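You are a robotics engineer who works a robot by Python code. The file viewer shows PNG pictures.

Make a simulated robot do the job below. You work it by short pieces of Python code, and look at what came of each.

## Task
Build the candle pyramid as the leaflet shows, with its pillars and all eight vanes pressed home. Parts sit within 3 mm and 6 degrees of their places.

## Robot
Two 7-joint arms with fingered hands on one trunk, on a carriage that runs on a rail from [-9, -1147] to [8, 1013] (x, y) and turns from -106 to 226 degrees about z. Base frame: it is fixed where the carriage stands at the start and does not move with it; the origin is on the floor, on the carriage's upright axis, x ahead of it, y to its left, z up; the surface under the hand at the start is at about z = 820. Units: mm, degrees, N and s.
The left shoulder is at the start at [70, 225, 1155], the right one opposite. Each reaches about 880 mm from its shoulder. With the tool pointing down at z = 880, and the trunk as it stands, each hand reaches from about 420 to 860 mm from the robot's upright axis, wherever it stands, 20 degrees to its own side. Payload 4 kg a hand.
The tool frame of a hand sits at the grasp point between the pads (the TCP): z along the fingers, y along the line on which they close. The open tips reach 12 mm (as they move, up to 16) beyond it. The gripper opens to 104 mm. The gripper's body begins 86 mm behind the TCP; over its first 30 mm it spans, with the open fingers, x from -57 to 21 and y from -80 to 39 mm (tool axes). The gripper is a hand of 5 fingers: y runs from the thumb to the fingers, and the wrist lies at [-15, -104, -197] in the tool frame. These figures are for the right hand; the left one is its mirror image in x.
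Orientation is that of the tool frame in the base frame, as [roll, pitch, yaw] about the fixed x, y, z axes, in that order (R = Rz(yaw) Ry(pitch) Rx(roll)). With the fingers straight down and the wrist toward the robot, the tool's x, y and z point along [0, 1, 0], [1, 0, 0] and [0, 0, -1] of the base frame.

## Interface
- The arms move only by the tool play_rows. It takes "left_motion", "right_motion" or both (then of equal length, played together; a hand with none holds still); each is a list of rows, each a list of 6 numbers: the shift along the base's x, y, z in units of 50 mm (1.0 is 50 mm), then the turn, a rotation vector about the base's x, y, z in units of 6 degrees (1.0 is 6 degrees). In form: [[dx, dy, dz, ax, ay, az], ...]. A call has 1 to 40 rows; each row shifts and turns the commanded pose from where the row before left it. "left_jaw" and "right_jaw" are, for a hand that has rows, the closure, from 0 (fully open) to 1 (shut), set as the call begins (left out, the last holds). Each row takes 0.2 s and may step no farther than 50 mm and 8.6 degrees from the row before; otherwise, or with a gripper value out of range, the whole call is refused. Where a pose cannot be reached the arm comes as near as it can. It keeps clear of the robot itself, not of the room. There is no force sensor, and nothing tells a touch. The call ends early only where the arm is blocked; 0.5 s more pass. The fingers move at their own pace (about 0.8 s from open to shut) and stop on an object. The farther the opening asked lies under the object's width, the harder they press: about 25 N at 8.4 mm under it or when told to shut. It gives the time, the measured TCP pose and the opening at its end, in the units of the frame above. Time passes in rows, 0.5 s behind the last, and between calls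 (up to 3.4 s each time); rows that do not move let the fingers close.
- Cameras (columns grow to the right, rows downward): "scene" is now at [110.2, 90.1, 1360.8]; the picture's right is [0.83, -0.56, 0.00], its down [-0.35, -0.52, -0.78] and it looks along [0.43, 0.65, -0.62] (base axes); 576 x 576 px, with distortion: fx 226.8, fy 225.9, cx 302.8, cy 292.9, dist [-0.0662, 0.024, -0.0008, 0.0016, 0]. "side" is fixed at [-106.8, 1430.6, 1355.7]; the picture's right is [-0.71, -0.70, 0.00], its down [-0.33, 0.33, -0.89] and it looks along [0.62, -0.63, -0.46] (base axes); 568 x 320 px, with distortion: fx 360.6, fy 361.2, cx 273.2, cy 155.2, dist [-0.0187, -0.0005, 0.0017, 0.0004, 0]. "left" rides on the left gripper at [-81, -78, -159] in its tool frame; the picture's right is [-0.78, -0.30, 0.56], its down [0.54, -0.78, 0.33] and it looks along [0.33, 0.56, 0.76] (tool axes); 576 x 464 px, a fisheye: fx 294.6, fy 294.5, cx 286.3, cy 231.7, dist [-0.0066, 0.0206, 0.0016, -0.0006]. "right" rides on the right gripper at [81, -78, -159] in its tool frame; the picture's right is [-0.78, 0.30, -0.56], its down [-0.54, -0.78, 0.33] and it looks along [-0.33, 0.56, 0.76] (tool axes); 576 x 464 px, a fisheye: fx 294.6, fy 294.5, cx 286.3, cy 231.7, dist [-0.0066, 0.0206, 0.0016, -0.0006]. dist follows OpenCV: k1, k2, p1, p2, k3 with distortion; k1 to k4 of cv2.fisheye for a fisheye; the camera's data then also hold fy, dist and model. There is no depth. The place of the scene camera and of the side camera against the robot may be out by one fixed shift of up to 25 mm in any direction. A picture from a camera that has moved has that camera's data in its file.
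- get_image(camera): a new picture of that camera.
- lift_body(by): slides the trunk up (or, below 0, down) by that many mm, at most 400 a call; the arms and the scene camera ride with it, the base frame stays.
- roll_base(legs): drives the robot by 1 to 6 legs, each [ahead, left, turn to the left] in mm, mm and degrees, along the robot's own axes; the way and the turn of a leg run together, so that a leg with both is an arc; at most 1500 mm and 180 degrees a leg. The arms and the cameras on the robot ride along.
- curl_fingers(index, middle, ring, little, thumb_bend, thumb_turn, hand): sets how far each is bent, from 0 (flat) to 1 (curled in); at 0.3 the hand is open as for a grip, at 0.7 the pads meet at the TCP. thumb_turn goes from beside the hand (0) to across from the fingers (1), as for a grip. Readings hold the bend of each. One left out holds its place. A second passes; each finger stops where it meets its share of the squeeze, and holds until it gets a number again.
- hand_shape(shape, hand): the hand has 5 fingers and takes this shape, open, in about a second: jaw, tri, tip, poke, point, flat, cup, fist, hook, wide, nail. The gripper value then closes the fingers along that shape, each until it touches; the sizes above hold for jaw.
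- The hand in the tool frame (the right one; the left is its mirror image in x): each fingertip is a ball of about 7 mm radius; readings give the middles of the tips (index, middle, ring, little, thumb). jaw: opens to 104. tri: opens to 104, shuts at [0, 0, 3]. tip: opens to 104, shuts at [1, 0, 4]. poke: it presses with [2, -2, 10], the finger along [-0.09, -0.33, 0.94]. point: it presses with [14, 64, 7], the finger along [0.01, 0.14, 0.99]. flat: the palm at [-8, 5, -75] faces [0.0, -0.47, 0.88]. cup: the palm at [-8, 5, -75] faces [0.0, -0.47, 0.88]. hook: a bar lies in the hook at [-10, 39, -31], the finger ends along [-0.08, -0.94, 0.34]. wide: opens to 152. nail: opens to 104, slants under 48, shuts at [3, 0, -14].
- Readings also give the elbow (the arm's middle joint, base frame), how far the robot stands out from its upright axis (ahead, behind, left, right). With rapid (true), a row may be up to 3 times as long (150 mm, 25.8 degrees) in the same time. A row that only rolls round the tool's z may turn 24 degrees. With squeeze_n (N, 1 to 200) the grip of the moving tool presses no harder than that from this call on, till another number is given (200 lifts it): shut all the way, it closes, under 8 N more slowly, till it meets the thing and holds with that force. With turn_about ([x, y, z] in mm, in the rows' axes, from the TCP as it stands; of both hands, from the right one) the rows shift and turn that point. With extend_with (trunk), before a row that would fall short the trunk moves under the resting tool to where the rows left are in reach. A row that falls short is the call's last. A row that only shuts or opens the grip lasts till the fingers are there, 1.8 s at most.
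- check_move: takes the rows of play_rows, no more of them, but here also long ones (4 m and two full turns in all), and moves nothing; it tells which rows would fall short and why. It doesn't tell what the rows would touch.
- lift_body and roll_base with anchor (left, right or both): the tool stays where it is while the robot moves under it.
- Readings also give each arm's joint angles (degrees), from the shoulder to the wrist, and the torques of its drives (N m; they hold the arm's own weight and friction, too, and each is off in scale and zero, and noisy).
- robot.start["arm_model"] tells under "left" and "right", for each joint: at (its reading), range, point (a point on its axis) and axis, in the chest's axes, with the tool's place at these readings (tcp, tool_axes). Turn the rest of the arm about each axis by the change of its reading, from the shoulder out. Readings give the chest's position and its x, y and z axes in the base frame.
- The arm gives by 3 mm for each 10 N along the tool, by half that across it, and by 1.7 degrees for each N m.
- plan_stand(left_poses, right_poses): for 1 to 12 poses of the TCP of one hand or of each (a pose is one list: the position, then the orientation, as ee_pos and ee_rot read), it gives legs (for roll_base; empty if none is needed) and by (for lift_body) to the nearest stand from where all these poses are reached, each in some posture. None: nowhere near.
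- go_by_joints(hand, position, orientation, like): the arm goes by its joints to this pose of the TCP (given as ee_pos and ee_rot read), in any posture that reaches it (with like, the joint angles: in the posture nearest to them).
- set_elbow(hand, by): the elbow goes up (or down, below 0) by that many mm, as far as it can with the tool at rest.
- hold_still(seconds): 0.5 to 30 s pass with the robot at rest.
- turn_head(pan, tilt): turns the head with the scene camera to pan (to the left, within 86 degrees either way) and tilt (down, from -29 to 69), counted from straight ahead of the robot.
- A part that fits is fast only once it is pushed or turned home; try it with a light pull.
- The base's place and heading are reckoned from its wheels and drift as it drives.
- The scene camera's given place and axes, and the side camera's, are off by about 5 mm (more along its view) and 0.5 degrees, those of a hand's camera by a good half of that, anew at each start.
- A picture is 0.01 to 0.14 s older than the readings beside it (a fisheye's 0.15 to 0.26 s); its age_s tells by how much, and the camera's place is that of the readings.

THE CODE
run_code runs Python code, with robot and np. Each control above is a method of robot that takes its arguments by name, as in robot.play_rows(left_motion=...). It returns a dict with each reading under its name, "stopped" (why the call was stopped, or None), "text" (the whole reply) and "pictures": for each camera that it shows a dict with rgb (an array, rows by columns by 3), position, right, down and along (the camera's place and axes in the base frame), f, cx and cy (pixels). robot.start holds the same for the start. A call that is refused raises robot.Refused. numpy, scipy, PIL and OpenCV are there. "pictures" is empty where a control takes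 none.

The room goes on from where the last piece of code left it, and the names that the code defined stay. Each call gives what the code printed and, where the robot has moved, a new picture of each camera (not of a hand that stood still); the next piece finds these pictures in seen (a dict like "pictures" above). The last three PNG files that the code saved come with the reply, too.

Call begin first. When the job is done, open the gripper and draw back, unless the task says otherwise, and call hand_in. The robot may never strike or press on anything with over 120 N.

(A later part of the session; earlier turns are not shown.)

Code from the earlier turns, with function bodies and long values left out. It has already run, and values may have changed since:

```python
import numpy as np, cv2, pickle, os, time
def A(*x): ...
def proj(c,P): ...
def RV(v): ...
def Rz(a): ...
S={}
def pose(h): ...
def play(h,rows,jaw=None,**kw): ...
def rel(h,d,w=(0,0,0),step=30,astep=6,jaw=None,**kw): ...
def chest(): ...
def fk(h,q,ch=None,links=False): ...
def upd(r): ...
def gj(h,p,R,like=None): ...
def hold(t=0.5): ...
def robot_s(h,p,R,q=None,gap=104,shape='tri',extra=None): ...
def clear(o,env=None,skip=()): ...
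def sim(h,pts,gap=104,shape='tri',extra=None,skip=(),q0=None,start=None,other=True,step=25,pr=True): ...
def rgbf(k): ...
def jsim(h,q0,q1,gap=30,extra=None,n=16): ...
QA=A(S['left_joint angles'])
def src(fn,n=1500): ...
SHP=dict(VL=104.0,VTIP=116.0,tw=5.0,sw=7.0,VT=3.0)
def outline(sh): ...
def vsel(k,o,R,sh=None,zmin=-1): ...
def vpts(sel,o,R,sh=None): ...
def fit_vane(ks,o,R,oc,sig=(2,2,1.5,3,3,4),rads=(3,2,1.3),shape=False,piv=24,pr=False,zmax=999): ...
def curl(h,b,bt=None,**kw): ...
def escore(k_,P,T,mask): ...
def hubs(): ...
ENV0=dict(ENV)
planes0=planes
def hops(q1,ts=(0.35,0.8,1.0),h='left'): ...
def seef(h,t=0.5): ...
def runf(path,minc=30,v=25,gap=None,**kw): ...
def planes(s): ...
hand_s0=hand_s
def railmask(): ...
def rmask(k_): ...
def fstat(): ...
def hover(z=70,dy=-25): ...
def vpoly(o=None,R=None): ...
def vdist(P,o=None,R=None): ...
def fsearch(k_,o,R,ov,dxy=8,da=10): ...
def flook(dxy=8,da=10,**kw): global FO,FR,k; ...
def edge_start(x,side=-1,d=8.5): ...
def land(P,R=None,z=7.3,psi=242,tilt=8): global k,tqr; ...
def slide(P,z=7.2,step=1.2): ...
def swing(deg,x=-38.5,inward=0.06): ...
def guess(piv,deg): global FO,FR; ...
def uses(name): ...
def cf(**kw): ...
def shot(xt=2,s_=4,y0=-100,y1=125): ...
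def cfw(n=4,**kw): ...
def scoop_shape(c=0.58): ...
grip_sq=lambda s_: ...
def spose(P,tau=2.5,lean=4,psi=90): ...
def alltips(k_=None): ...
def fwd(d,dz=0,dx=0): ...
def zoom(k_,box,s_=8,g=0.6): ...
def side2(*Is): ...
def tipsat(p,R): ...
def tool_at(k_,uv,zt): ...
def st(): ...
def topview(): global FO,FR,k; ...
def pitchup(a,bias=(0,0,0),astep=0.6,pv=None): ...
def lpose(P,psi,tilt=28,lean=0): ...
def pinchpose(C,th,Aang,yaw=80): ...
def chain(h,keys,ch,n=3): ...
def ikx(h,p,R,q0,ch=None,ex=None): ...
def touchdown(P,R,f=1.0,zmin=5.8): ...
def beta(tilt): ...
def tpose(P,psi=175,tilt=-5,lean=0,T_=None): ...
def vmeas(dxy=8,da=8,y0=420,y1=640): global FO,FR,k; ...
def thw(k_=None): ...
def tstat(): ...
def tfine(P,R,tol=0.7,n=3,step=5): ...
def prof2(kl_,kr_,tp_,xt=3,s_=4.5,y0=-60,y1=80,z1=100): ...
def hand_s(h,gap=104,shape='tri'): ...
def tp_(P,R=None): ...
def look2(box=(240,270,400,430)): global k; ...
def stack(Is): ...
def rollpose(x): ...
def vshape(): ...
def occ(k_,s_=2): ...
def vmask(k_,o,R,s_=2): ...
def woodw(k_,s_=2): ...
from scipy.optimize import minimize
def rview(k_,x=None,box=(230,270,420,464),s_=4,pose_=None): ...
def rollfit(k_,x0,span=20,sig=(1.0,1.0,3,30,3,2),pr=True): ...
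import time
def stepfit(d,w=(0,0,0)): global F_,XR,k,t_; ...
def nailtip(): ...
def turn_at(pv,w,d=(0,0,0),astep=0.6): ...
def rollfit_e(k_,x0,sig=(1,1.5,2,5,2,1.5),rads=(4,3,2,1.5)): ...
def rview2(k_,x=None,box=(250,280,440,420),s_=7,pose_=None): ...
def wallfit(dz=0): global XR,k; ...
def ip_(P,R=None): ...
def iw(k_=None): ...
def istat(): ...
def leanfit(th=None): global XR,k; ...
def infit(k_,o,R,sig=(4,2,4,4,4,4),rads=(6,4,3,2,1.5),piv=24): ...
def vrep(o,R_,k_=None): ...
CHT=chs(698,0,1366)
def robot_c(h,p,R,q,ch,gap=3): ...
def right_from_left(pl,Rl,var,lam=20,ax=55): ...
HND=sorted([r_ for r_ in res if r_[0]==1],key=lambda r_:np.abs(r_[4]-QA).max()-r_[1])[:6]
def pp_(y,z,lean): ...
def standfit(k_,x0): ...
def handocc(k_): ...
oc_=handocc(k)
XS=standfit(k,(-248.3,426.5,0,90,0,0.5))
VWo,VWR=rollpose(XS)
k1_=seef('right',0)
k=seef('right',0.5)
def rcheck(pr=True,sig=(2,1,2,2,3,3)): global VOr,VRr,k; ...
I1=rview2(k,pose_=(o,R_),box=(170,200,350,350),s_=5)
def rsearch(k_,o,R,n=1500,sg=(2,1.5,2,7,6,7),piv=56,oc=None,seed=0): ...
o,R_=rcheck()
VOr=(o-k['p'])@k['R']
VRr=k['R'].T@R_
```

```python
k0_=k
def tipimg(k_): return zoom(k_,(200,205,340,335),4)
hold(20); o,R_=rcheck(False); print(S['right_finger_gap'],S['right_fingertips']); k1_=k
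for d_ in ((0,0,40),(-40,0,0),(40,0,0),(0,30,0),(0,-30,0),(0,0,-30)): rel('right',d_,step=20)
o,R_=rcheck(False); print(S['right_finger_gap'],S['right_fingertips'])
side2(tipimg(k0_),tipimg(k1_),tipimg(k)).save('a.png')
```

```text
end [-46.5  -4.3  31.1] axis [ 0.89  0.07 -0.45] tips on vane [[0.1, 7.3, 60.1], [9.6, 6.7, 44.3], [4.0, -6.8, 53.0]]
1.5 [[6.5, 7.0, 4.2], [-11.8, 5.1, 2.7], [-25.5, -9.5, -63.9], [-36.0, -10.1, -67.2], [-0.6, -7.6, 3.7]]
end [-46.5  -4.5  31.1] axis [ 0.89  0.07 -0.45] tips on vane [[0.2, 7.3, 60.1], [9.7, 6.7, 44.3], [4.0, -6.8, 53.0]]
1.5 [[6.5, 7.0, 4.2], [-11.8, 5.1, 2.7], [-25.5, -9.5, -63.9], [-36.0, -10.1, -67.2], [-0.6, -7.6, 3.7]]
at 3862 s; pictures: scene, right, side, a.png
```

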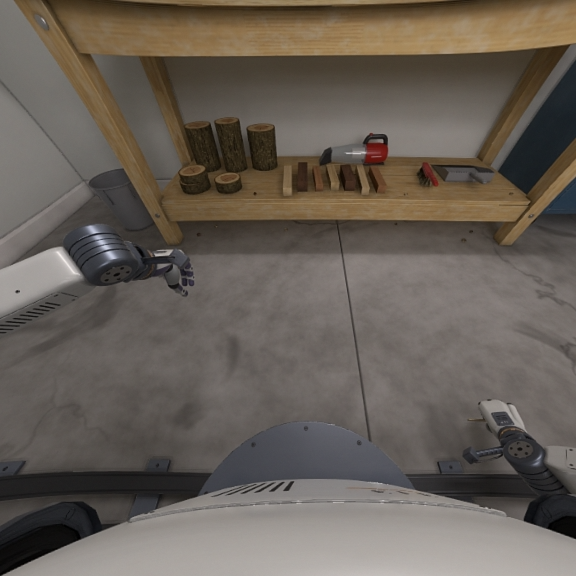

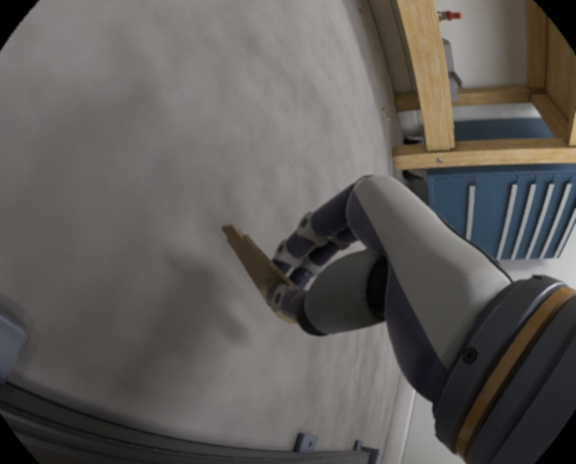

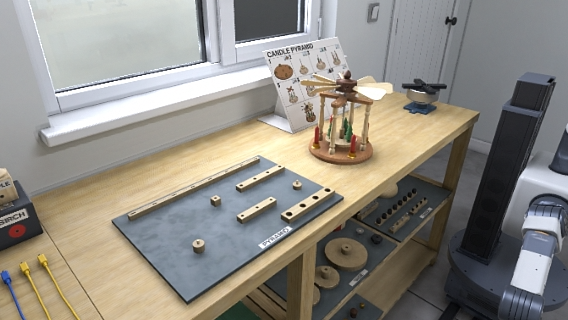

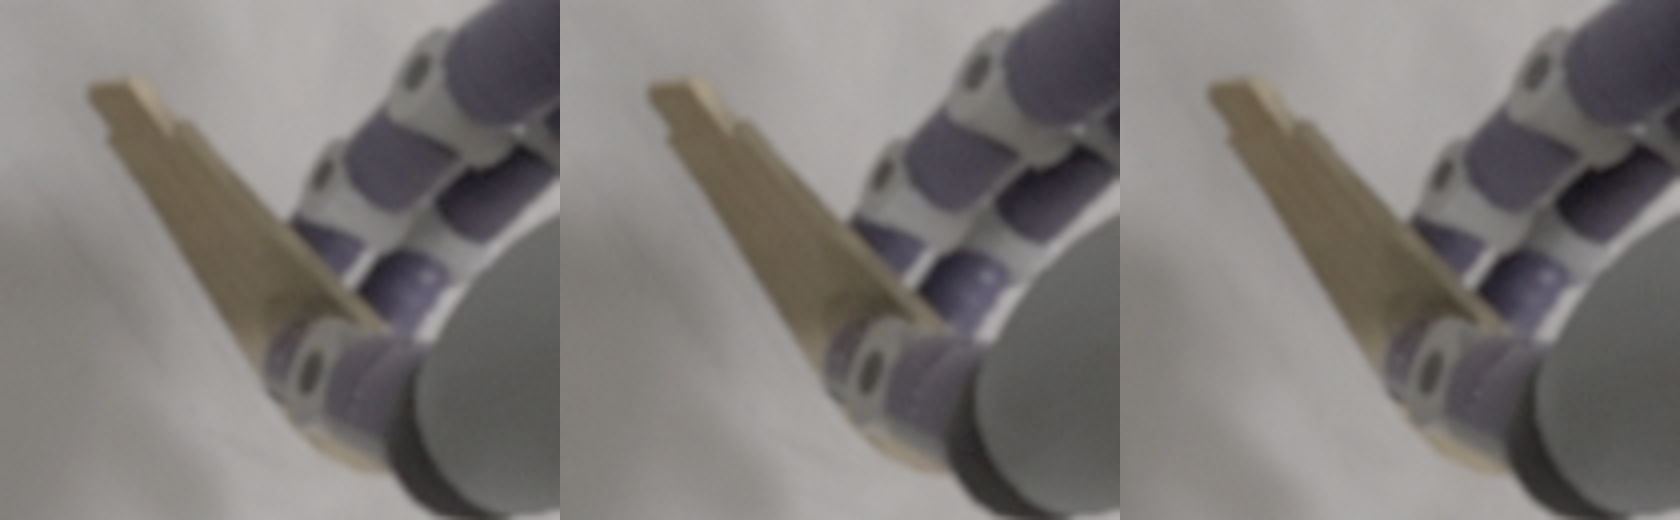

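```python
VOr=(o-k['p'])@k['R']; VRr=k['R'].T@R_
VOs=A(2,-0.5,-21); FLIP=np.diag([-1.,-1.,1.])
def right_for(pl,Rl):
    ov=pl+Rl@VOs; Rv=Rl@FLIP; Rr=Rv@VRr.T; return ov-Rr@VOr,Rr
def left_for(ov,Rv,back=0):
    Rl=Rv@FLIP; return ov-Rl@VOs-Rl[:,2]*back,Rl
t0_=time.time(); res=[]; rs=np.random.RandomState(2); base_=HND[4]
while time.time()-t0_<45:
    Rl=RV(rs.randn(3)*14)@base_[3]; pl=A(470,800,1110)+rs.randn(3)*A(35,45,25)
    ql,e,ml,L=ikx('left',pl,Rl,base_[4],CHT)
    if e>1.5 or ml<25: continue
    pr_,Rr=right_for(pl,Rl); qr,e,mr,L2=ikx('right',pr_,Rr,base_[5],CHT)
    if e<1.5 and mr>25:
        ol,orr=robot_c('left',pl,Rl,ql,CHT),robot_c('right',pr_,Rr,qr,CHT)
        low=min(min((v[:,2]-v[:,3]).min() for v in o_.values()) for o_ in (ol,orr))
        res.append((1,min(ml,mr),pl,Rl,ql,qr,clear(ol,orr)[0],low,L[3],L2[3]))
print(len(res))
H2=sorted(res,key=lambda r_:0.4*np.abs(r_[4]-QA).max()-r_[1]-0.3*min(r_[4][5],50))[:6]
for r_ in H2:
    Rr=right_for(r_[2],r_[3])[1]
    print('mg %.0f'%r_[1],np.round(r_[2]),'zl',np.round(r_[3][:,2],2),'yl',np.round(r_[3][:,1],2),'zr',np.round(Rr[:,2],2),'ql',np.round(r_[4]),'qr',np.round(r_[5]),'%.0f %s %s'%r_[6],'low %.0f'%r_[7],np.round(r_[8]),np.round(r_[9]))
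print(S['right_joint angles'],S['left_joint angles'],chest()[0]); print([ (a,b) for a,b in S.items() if 'trunk' in a or 'stands' in a or 'body' in a])
```

```text
249
mg 47 [ 581.  805. 1062.] zl [ 0.17 -0.89 -0.43] yl [ 0.51 -0.3   0.81] zr [ 0.67  0.72 -0.18] ql [ 51.  47. -84.  77.  26.  46.  61.] qr [  48.   24.  -65.   94. -116.   48.   26.] 9 thumb fing low 1005 [ 267. 1159. 1213.] [ 314.  350. 1158.]
mg 36 [ 481.  817. 1105.] zl [ 0.15 -0.97 -0.17] yl [ 0.7  -0.02  0.71] zr [ 0.54  0.64 -0.54] ql [ 36.  60. -78. 101.  44.  46.  55.] qr [  59.   20.  -68.  108. -111.   78.   49.] 9 thumb fing low 1003 [ 189. 1207. 1216.] [ 358.  374. 1205.]
mg 38 [ 472.  863. 1097.] zl [ 0.12 -0.95 -0.27] yl [ 0.71 -0.11  0.69] zr [ 0.55  0.68 -0.49] ql [ 40.  67. -82. 101.  39.  47.  62.] qr [  56.   15.  -69.  105. -115.   73.   52.] 9 thumb fing low 1017 [ 174. 1227. 1250.] [ 354.  401. 1184.]
mg 30 [ 421.  885. 1132.] zl [ 0.31 -0.95 -0.08] yl [0.53 0.1  0.84] zr [ 0.56  0.69 -0.45] ql [ 29.  71. -80. 108.  49.  64.  39.] qr [  63.   10.  -75.  114. -124.   83.   56.] 9 thumb fing low 1001 [ 140. 1239. 1256.] [ 378.  435. 1215.]
mg 36 [ 533.  810. 1082.] zl [ 0.27 -0.96  0.  ] yl [0.57 0.17 0.8 ] zr [ 0.56  0.62 -0.55] ql [ 33.  46. -73.  83.  44.  59.  52.] qr [  64.   18.  -73.   98. -115.   79.   36.] 9 thumb fing low 937 [ 215. 1153. 1157.] [ 373.  389. 1225.]
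mg 29 [ 441.  827. 1113.] zl [ 0.39 -0.92  0.01] yl [0.58 0.26 0.77] zr [ 0.45  0.67 -0.59] ql [ 20.  59. -71. 107.  56.  58.  32.] qr [  65.   16.  -73.  111. -111.   86.   43.] 9 thumb fing low 970 [ 147. 1204. 1188.] [ 378.  396. 1232.]
[21.1, 77.7, -103.1, 99.7, 145.3, 56.2, -70.2] [50.2, 69.1, -54.7, 124.5, 48.8, -72.1, 53.5] [ -0.8 -56.  626.5]
[('trunk travel left (down, up)', [-122.0, 818.0]), ('stands out', [558.0, 228.0, 1312.0, 1292.0])]
at 3862 s; pictures: none, as the robot has not moved
```

```python
HH=H2[2]
def relpose(p,R,ch_from=CHT,ch_to=None):
    cp,cR=ch_to or chest(); return cp+cR@(ch_from[1].T@(A(p)-ch_from[0])),cR@ch_from[1].T@R
r=upd(robot.lift_body(by=220)); print(r.get('stopped'),np.round(pose('right')[0]),np.round(chest()[0]))
rcheck(False)
prh,Rrh=right_for(HH[2],HH[3])
QRC=ikx('right',prh+A(0,0,80),Rrh,HH[5],CHT); QLC=ikx('left',HH[2]+A(0,0,60)-HH[3][:,2]*90,HH[3],HH[4],CHT)
print(np.round(QRC[0]),QRC[1:3],np.round(QLC[0]),QLC[1:3]); QRC=QRC[0]; QLC=QLC[0]
PSH={}; RSH=None
def vexr(): 
    c=np.array([[0,0,z_] for z_ in (12,30,50,70,90,108)])@VRr.T+VOr; return np.c_[c,(22,21,17,14,10,7)]
q0=A(S['right_joint angles']); print(jsim('right',q0,QRC,gap=2,extra=vexr())[:3])
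print(jsim('left',A(S['left_joint angles']),QLC,gap=10)[:3])
RP=[fk('right',q0+t*(QRC-q0))[:2] for t in np.linspace(0,1,13)[1:]]
sim('right',RP,gap=2,extra=vexr())
```

```text
None [-248.  481.  279.] [  0. -57. 846.]
end [-46.3  -4.8  30.7] axis [ 0.89  0.08 -0.44] tips on vane [[0.2, 7.3, 59.8], [9.7, 6.8, 43.9], [4.1, -6.7, 52.6]]
[  63.   14.  -64.  108. -109.   80.   57.] (np.float64(0.00011583218315941178), np.float64(35.167297430484155)) [ 45.  82. -79. 105.  34.  52.  77.] (np.float64(0.000250664490824142), np.float64(38.69796653148312))
[(np.float64(64.7229239932017), 'fing', 'other.cam'), (np.float64(103.84160981485812), 'held', 'other.thumb'), (np.float64(133.231965183761), 'held', 'other.cam')]
[(np.float64(280.1515335618781), 'upper', 'table'), (np.float64(280.1515335618781), 'upper', 'table'), (np.float64(280.1515335618781), 'upper', 'table')]
[-365.  378.  311.] q [ 24.  72. -99. 100. 124.  58. -60.] mg 22  elb [-122.  484.  733.] | cam-base 227; held-rail 253; held-floor 256
[-447.  267.  378.] q [ 28.  67. -96. 101. 103.  60. -49.] mg 42  elb [-144.  471.  711.] | cam-base 229; wrist-base 280; upper-table 285
[-482.  158.  466.] q [ 33.  62. -96. 102.  83.  63. -39.] mg 42  elb [-172.  455.  695.] | cam-base 239; wrist-base 281; upper-table 285
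[-472.   64.  553.] q [ 40.  56. -97. 102.  64.  67. -30.] mg 41  elb [-206.  437.  687.] | cam-base 254; upper-table 285; wrist-base 287
[-427.   -9.  622.] q [ 48.  51. -99. 103.  46.  70. -23.] mg 41  elb [-244.  415.  689.] | held-other.cam 242; fing-other.cam 250; thumb-other.cam 262
[-367.  -59.  660.] q [  56.   45. -102.  104.   30.   72.  -17.] mg 40  elb [-284.  392.  702.] | held-other.cam 162; fing-other.cam 196; thumb-other.cam 202
[-313.  -91.  664.] q [  66.   39. -106.  104.   15.   72.  -14.] mg 40  elb [-322.  365.  727.] | held-other.cam 133; fing-other.cam 183; thumb-other.cam 187
[-283. -113.  642.] q [  75.   34. -110.  105.    1.   67.  -10.] mg 37  elb [-357.  336.  765.] | held-other.cam 134; fing-other.cam 184; thumb-other.cam 189
[-289. -131.  613.] q [  86.   27. -115.  106.  -11.   59.   -5.] mg 32  elb [-383.  304.  815.] | held-other.cam 148; fing-other.cam 179; thumb-other.cam 190
[-330. -151.  594.] q [  97.   21. -119.  106.  -20.   47.    2.] mg 28  elb [-396.  268.  878.] | held-other.cam 146; wrist-other.cam 158; fing-other.cam 158
[-394. -173.  604.] q [ 111.   13. -125.  107.  -28.   32.   13.] mg 22  elb [-390.  225.  953.] | held-other.cam 113; held-other.thumb 116; fing-other.cam 117
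[-466. -193.  650.] q [ 127.    3. -133.  108.  -30.   15.   26.] mg 14  elb [-354.  168. 1038.] | fing-other.cam 65; held-other.thumb 71; held-other.cam 72
at 3866 s; pictures: scene, right, left, side
```

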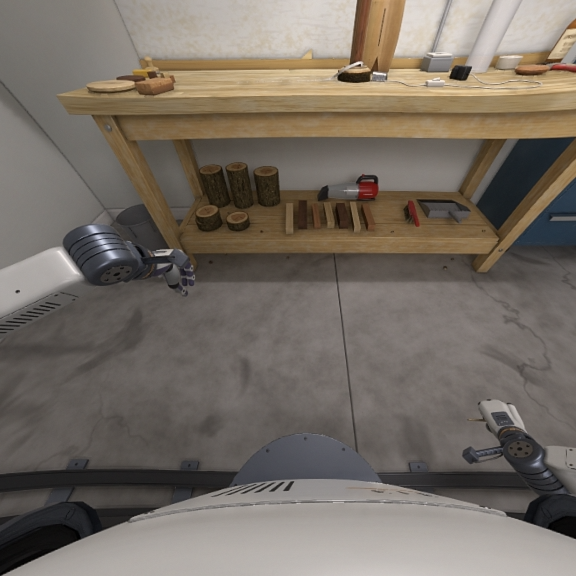

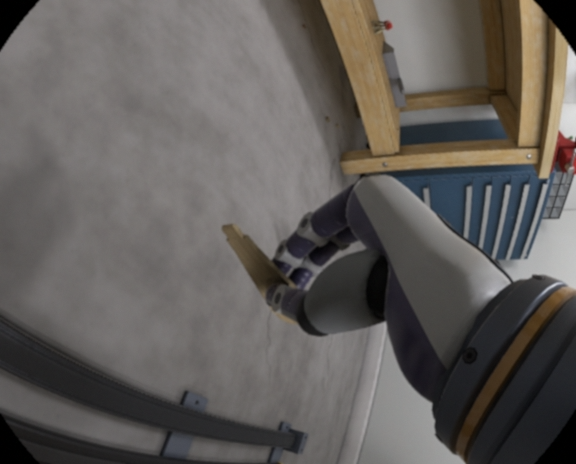

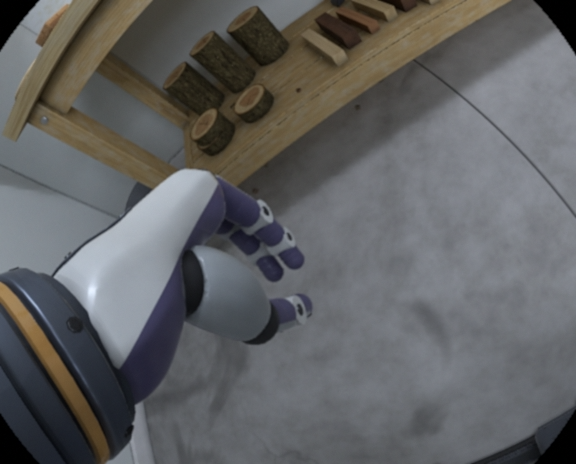

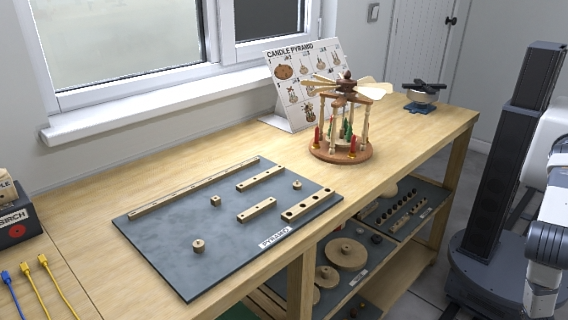

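```python
QLC2=ikx('left',HH[2]+A(0,0,60)-HH[3][:,2]*150,HH[3],HH[4],CHT); print(np.round(QLC2[0]),QLC2[1:3]); QLC2=QLC2[0]
w=jsim('left',A(S['left_joint angles']),QLC2,gap=10); print(w[0]); assert w[0][0]>60
hops(QLC2,(0.35,0.7,1.0),'left')
q0=A(S['right_joint angles']); w=jsim('right',q0,QRC,gap=2,extra=vexr()); print(w[:2]); assert w[0][0]>40
Is=[tipimg(k)]
def rhop(q):
    t0=S['time'] if 'time' in S else 0
    P,Rr=fk('right',q)[:2]; gj('right',P,Rr,q); print(S['right_joint angles'],S['right_finger_gap'],np.round(pose('right')[0])); rcheck(False); Is.append(tipimg(k))
for t in (0.12,0.28): rhop(q0+t*(QRC-q0))
side2(*Is).save('a.png')
```

```text
[ 45.  87. -78. 100.  31.  60.  84.] (np.float64(0.00034754602557435867), np.float64(43.602302253628196))
(np.float64(280.1515335618781), 'upper', 'table')
0.35 [45.6, 75.3, -59.6, 116.3, 43.7, -27.1, 62.9] 17.2
0.7 [47.0, 82.0, -72.3, 107.6, 38.0, 20.5, 73.2] 17.2
1.0 [42.1, 87.4, -75.8, 100.3, 31.4, 59.8, 83.7] 17.2
[(np.float64(103.52162452613896), 'held', 'other.fing'), (np.float64(131.00157471353168), 'held', 'other.thumb')]
[23.6, 70.1, -95.2, 100.6, 114.3, 58.2, -55.6] 1.4 [-408.  331.  335.]
end [-46.5  -5.2  31. ] axis [ 0.89  0.08 -0.45] tips on vane [[0.2, 7.6, 60.2], [9.7, 7.0, 44.4], [4.0, -6.5, 53.0]]
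[29.9, 59.7, -88.5, 101.8, 72.7, 61.6, -34.4] 1.4 [-483.  122.  496.]
end [-46.9  -5.   31.7] axis [ 0.89  0.07 -0.46] tips on vane [[0.0, 7.7, 60.8], [9.7, 6.9, 45.1], [3.7, -6.4, 53.7]]
at 3875 s; pictures: scene, right, left, side, a.png
```

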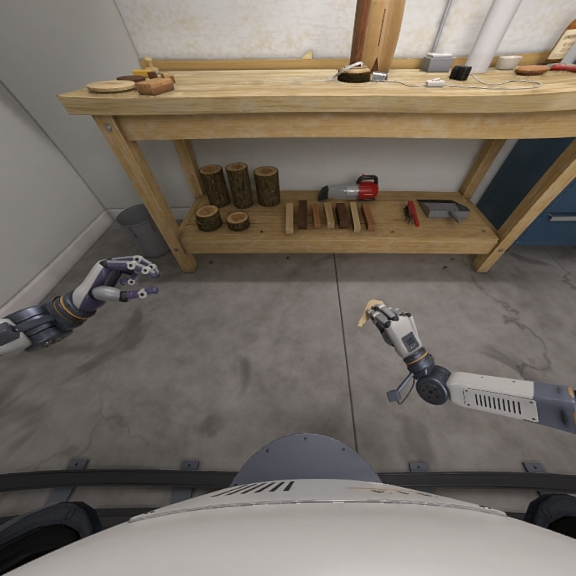

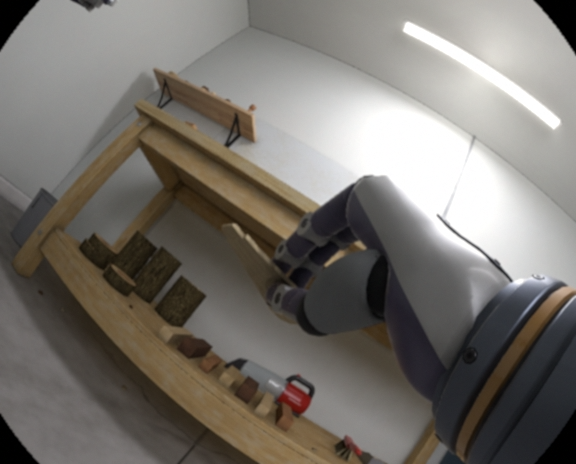

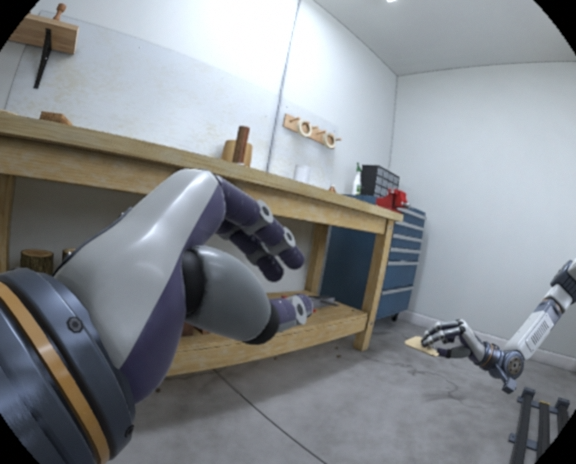

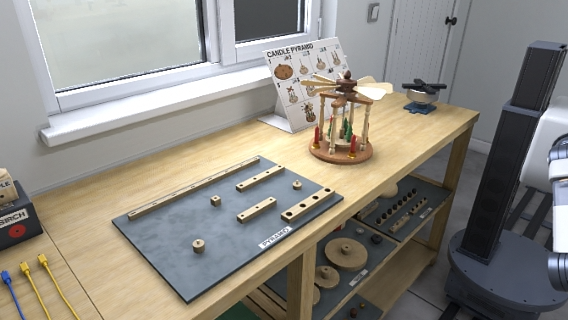

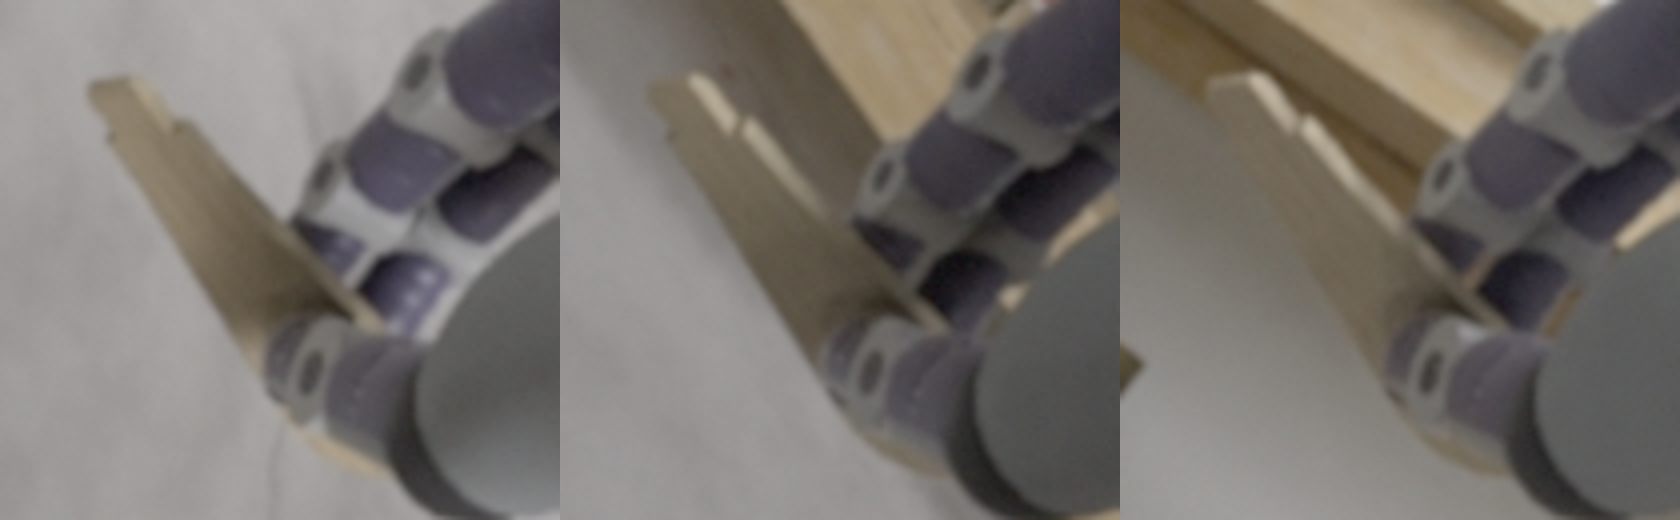

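```python
Is=[]
for t in (0.43,0.58,0.72,0.86,1.0): rhop(q0+t*(QRC-q0))
side2(*Is[-3:]).save('a.png'); print(S['stands out'],S['trunk travel left (down, up)'])
for h_ in ('left','right'):
    o_=robot_s(h_,*pose(h_),S[h_+'_joint angles'],10,'tri'); print(h_,{n:round((v[:,2]-v[:,3]).min()-chest()[0][2]) for n,v in o_.items()})
```

```text
[41.3, 50.2, -89.3, 103.2, 37.8, 67.6, -17.4] 1.4 [-417.  -19.  631.]
end [-47.   -5.5  30.8] axis [ 0.9   0.09 -0.43] tips on vane [[0.6, 7.3, 60.6], [9.9, 6.7, 44.7], [4.1, -6.8, 53.2]]
[45.5, 40.7, -80.5, 104.5, -1.8, 70.0, 3.0] 1.5 [-314.  -88.  665.]
end [-47.2  -5.7  30.6] axis [ 0.9   0.09 -0.43] tips on vane [[0.6, 7.3, 60.7], [9.8, 6.8, 44.8], [4.1, -6.7, 53.3]]
[51.0, 31.8, -74.9, 105.6, -37.6, 73.1, 20.5] 1.4 [-282. -124.  624.]
end [-46.8  -5.6  30.4] axis [ 0.9   0.09 -0.43] tips on vane [[0.4, 7.4, 60.3], [9.7, 6.9, 44.4], [4.0, -6.6, 52.9]]
[57.8, 22.8, -70.1, 106.8, -72.7, 75.9, 38.4] 1.1 [-349. -157.  596.]
end [-46.9  -4.2  31.6] axis [ 0.89  0.06 -0.46] tips on vane [[0.1, 7.5, 60.6], [9.7, 6.5, 44.9], [3.7, -6.7, 53.6]]
[64.1, 13.9, -64.9, 107.8, -108.0, 79.1, 56.9] 1.0 [-466. -193.  651.]
end [-46.6  -4.6  31.7] axis [ 0.89  0.07 -0.45] tips on vane [[0.6, 7.5, 60.4], [10.2, 6.4, 44.7], [3.9, -6.8, 53.3]]
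[499.0, 228.0, 1312.0, 1292.0] [-342.0, 598.0]
left {'fing': -196, 'thumb': -199, 'palm': -202, 'wrist': -250, 'cam': -200, 'fore': -243, 'elbow': -95, 'upper': -81}
right {'fing': -217, 'thumb': -195, 'palm': -186, 'wrist': -110, 'cam': -120, 'fore': -190, 'elbow': -210, 'upper': -196}
at 3885 s; pictures: scene, right, side, a.png
```

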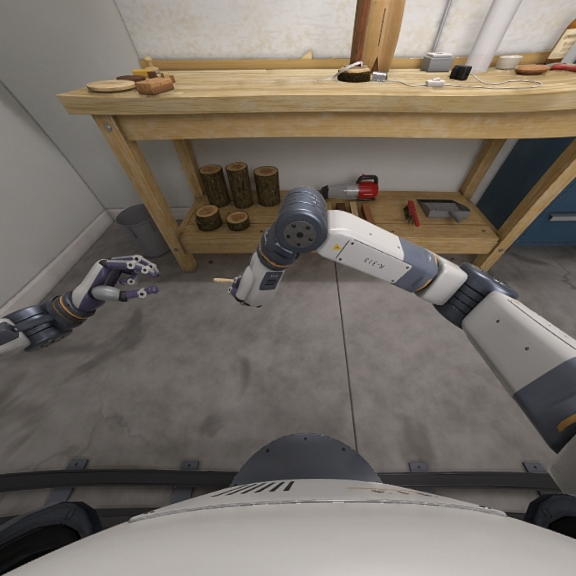

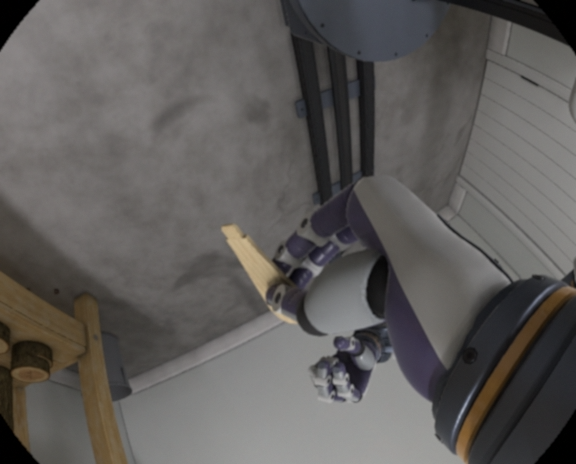

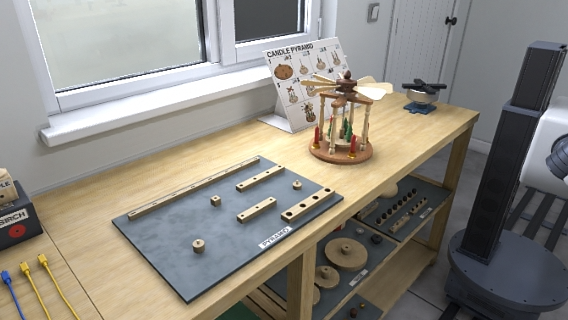

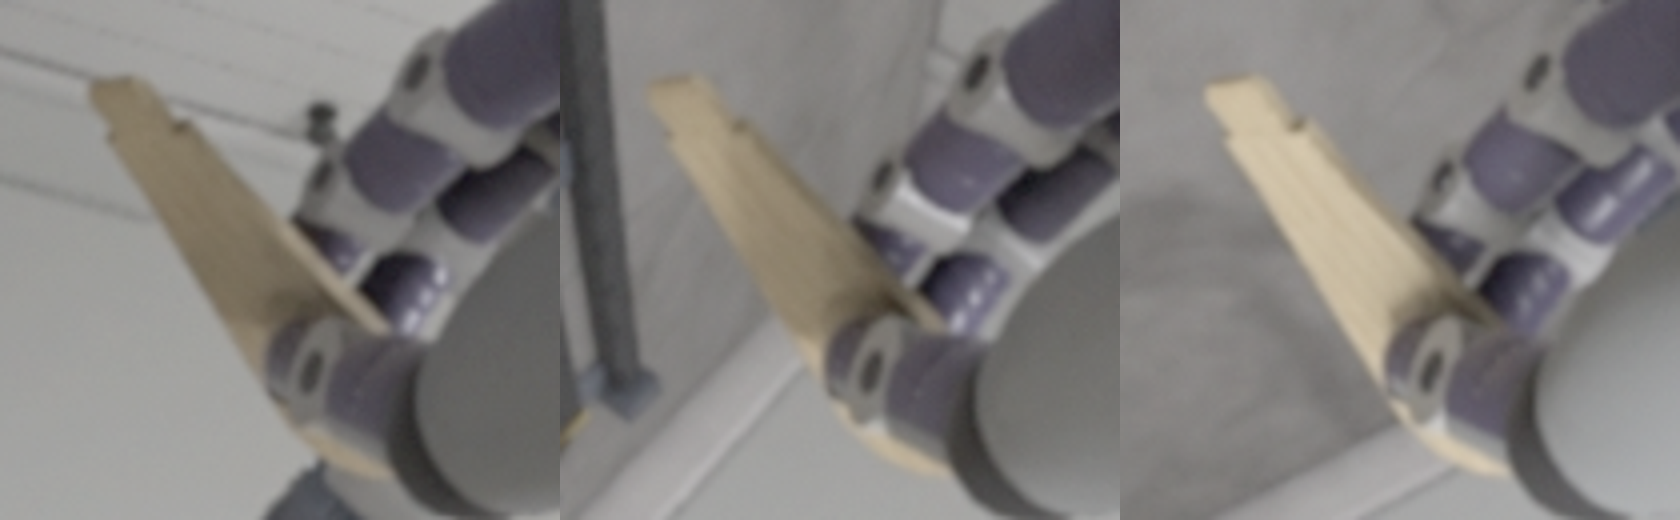

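```python
for by_ in (300,1435-846.5-300):
    r=upd(robot.lift_body(by=by_)); print(r.get('stopped'),np.round(chest()[0]),np.round(pose('right')[0]))
Is=[]; rcheck(False); Is.append(tipimg(k))
r=upd(robot.roll_base(legs=[[0,0,-90]])); print(r.get('stopped'),S['robot x, y, heading'],S['right_finger_gap']); rcheck(False); Is.append(tipimg(k))
side2(*Is).save('a.png')
```

```text
None [  -0.  -56. 1146.] [-466. -193.  950.]
None [   0.  -56. 1436.] [-464. -192. 1238.]
end [-46.8  -5.1  30.5] axis [ 0.9   0.08 -0.44] tips on vane [[0.3, 7.5, 60.2], [9.7, 6.6, 44.3], [3.6, -6.6, 52.9]]
None [-1.0, -55.7, 91.8] 1.0
end [-46.1  -5.3  31.3] axis [ 0.89  0.08 -0.44] tips on vane [[1.0, 7.6, 59.9], [10.5, 6.9, 44.1], [4.5, -6.5, 52.7]]
at 3899 s; pictures: scene, right, left, side, a.png
```

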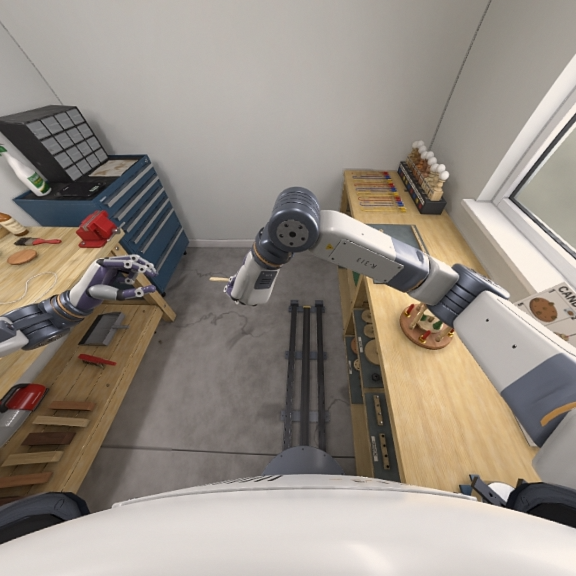

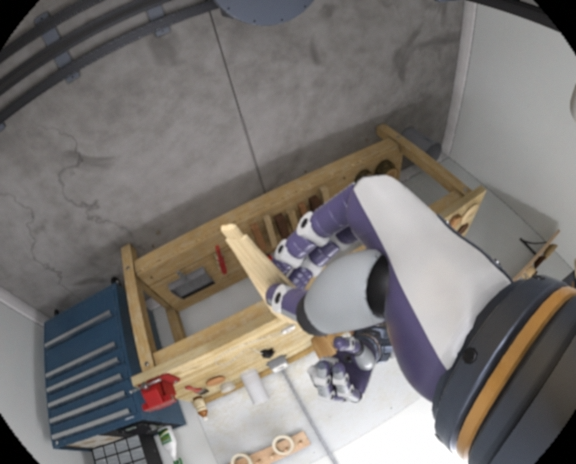

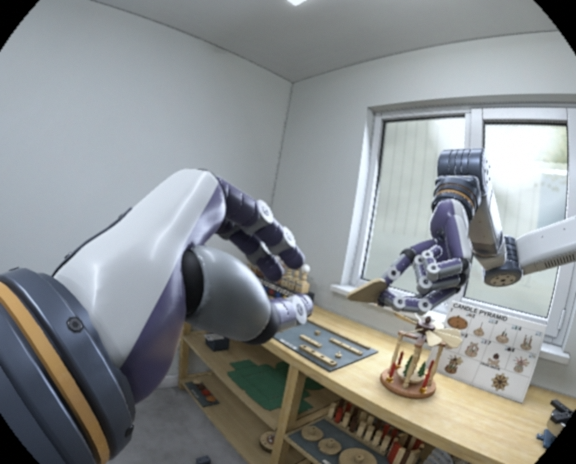

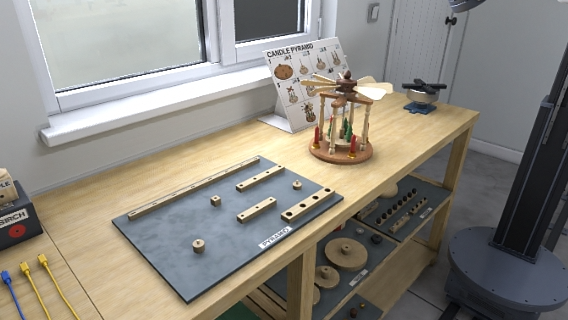

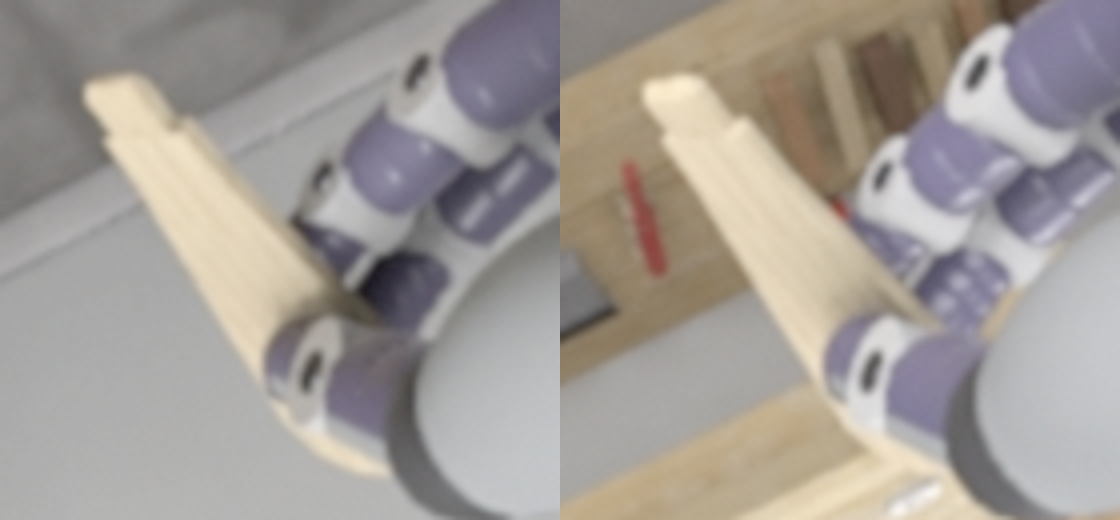

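```python
planesF=planes; planes=planes0; ENV=dict(ENV0); hand_s=hand_s0; PSH={}
r=upd(robot.roll_base(legs=[[0,0,-91.8]])); print(r.get('stopped'),S['robot x, y, heading'],S['right_finger_gap']); Is=[]; rcheck(False); Is.append(tipimg(k))
for h_ in ('left','right'):
    o_=robot_s(h_,*pose(h_),S[h_+'_joint angles'],10,'tri'); print(h_,round(min((v[:,2]-v[:,3]).min() for v in o_.values())),round(max((v[:,0]+v[:,3]).max() for v in o_.values())))
print({n:round((v[:,2]+v[:,3]).max()) for n,v in ENV.items()})
print({n:np.round(v[:,:3].mean(0)).tolist() for n,v in ENV.items() if n in('box','jig','holder','peg','holder2','sidecam','blk','cups')})
side2(*Is).save('a.png')
```

```text
None [-2.5, -56.6, 1.4] 1.0
end [-46.4  -4.9  32.5] axis [ 0.89  0.07 -0.45] tips on vane [[1.3, 7.9, 60.7], [10.9, 6.8, 45.0], [4.6, -6.3, 53.6]]
left 1184 495
right 1217 503
{'plate': 840, 'cups': 858, 'box': 1020, 'jig': 990, 'shaft': 1034, 'treeA': 923, 'treeB': 923, 'treeC': 923, 'P0': 1002, 'P2': 1002, 'P1': 1002, 'P3': 1002, 'cross': 1001, 'C0': 920, 'C1': 920, 'C3': 920, 'C2': 920, 'hub': 1077, 'holder': 844, 'peg': 866, 'holder2': 844, 'sidecam': 1416, 'blk': 847, 'V0': 1055, 'V1': 1053, 'V2': 1046, 'V3': 1040, 'V4': 1037, 'V5': 1039, 'V6': 1045}
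{'cups': [479.0, 542.0, 852.0], 'box': [715.0, 1585.0, 920.0], 'jig': [478.0, -42.0, 905.0], 'holder': [345.0, 856.0, 838.0], 'peg': [420.0, 817.0, 849.0], 'holder2': [415.0, 966.0, 838.0], 'sidecam': [-107.0, 1431.0, 1356.0], 'blk': [511.0, 1010.0, 838.0]}
at 3904 s; pictures: scene, right, left, side, a.png
```

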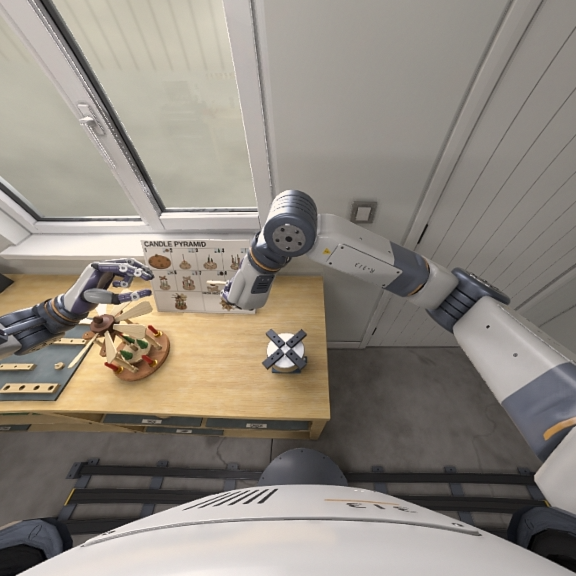

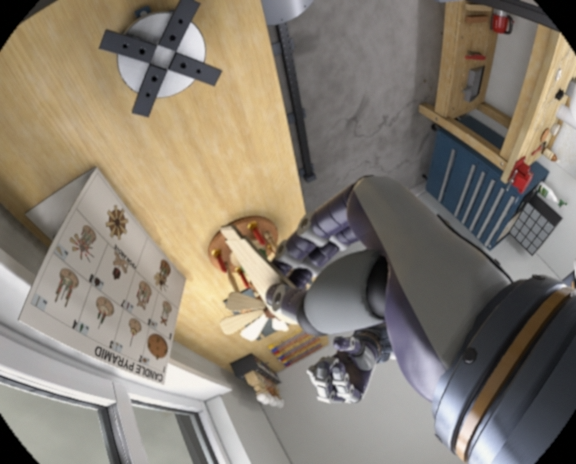

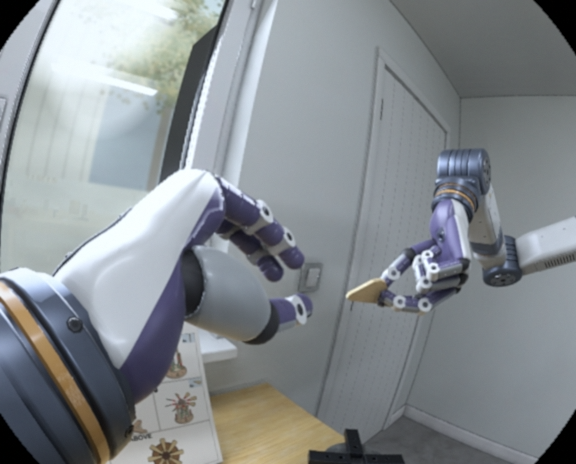

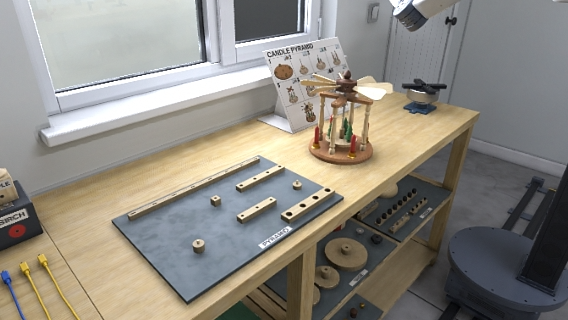

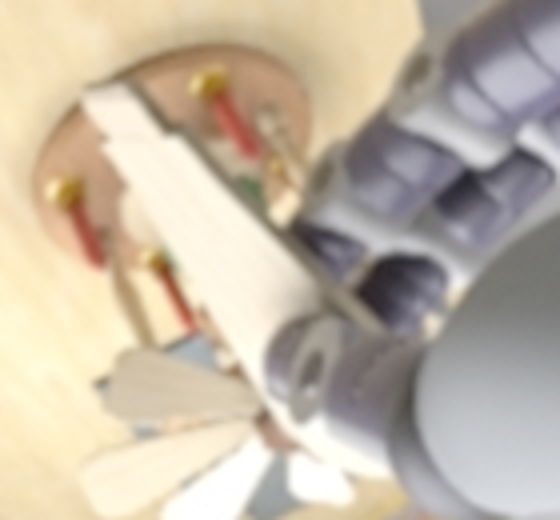

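```python
b_=S['robot x, y, heading']; r=upd(robot.roll_base(legs=[[0,0,-b_[2]]])); b_=S['robot x, y, heading']; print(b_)
d_=Rz(-b_[2])@A(1.6-b_[0],698.3-b_[1],0)
r=upd(robot.roll_base(legs=[[float(d_[0]),float(d_[1]),float(-b_[2])]])); print(r.get('stopped'),S['robot x, y, heading'],S['right_finger_gap'],np.round(chest()[0],1))
rcheck(False); tipimg(k).save('a.png')
for n in ['look','see','loc','find_rotor','fit_rotor','rotor_view','hubs']:
    try: src(n)
    except Exception as e: print(n,'ERR',e)
```

```text
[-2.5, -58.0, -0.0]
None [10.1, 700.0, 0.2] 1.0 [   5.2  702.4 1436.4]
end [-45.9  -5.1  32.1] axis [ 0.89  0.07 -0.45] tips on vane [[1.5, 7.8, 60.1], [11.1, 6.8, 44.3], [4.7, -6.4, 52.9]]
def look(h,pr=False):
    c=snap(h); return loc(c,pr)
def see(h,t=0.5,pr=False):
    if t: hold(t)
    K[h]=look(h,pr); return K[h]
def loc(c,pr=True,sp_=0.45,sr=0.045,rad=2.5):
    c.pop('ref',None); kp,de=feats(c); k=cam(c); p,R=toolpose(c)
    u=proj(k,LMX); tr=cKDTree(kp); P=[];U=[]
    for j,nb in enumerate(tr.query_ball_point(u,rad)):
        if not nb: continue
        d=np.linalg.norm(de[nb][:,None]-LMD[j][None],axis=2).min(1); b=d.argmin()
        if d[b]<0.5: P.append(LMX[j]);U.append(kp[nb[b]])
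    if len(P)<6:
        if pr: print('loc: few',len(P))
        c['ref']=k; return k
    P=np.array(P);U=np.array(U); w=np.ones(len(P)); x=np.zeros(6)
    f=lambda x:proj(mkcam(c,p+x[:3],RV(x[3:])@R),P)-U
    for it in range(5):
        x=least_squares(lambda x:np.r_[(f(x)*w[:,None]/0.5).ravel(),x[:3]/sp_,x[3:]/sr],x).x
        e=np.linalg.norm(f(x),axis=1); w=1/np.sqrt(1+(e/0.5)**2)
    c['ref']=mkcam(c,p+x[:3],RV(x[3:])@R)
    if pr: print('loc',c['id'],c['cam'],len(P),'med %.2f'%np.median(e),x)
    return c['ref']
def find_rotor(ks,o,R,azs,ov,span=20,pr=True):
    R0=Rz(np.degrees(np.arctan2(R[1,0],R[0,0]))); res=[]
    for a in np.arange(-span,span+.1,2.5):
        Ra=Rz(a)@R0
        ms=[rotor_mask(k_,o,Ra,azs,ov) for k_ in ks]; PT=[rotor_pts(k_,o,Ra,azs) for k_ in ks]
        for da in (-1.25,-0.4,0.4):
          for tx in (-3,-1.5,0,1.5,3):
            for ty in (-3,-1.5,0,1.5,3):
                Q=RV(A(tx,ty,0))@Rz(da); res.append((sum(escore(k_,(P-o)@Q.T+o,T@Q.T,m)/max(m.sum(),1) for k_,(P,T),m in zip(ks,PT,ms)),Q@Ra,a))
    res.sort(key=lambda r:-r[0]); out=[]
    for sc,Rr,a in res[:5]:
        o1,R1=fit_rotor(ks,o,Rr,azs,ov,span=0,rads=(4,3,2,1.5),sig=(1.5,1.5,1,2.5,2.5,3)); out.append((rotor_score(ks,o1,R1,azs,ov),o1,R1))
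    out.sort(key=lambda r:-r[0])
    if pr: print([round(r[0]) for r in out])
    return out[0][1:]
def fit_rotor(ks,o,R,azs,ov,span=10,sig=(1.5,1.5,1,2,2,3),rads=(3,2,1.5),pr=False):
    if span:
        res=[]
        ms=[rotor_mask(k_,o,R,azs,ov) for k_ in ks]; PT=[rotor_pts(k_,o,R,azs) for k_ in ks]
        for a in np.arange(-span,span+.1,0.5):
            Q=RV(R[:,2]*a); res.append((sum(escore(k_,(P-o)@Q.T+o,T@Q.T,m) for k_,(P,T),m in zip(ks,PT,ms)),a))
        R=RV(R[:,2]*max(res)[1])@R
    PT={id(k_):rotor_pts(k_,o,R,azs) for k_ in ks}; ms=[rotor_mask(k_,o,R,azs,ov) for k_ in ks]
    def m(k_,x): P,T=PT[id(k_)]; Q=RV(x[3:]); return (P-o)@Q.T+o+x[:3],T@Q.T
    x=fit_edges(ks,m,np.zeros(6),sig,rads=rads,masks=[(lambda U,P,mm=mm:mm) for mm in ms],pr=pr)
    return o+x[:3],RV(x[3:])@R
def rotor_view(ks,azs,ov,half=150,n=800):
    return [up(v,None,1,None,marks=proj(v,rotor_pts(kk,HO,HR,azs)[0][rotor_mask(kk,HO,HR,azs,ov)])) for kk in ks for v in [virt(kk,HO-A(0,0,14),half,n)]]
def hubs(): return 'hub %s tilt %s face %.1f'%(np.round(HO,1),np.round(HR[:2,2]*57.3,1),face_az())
at 3910 s; pictures: scene, right, left, side, a.png
```

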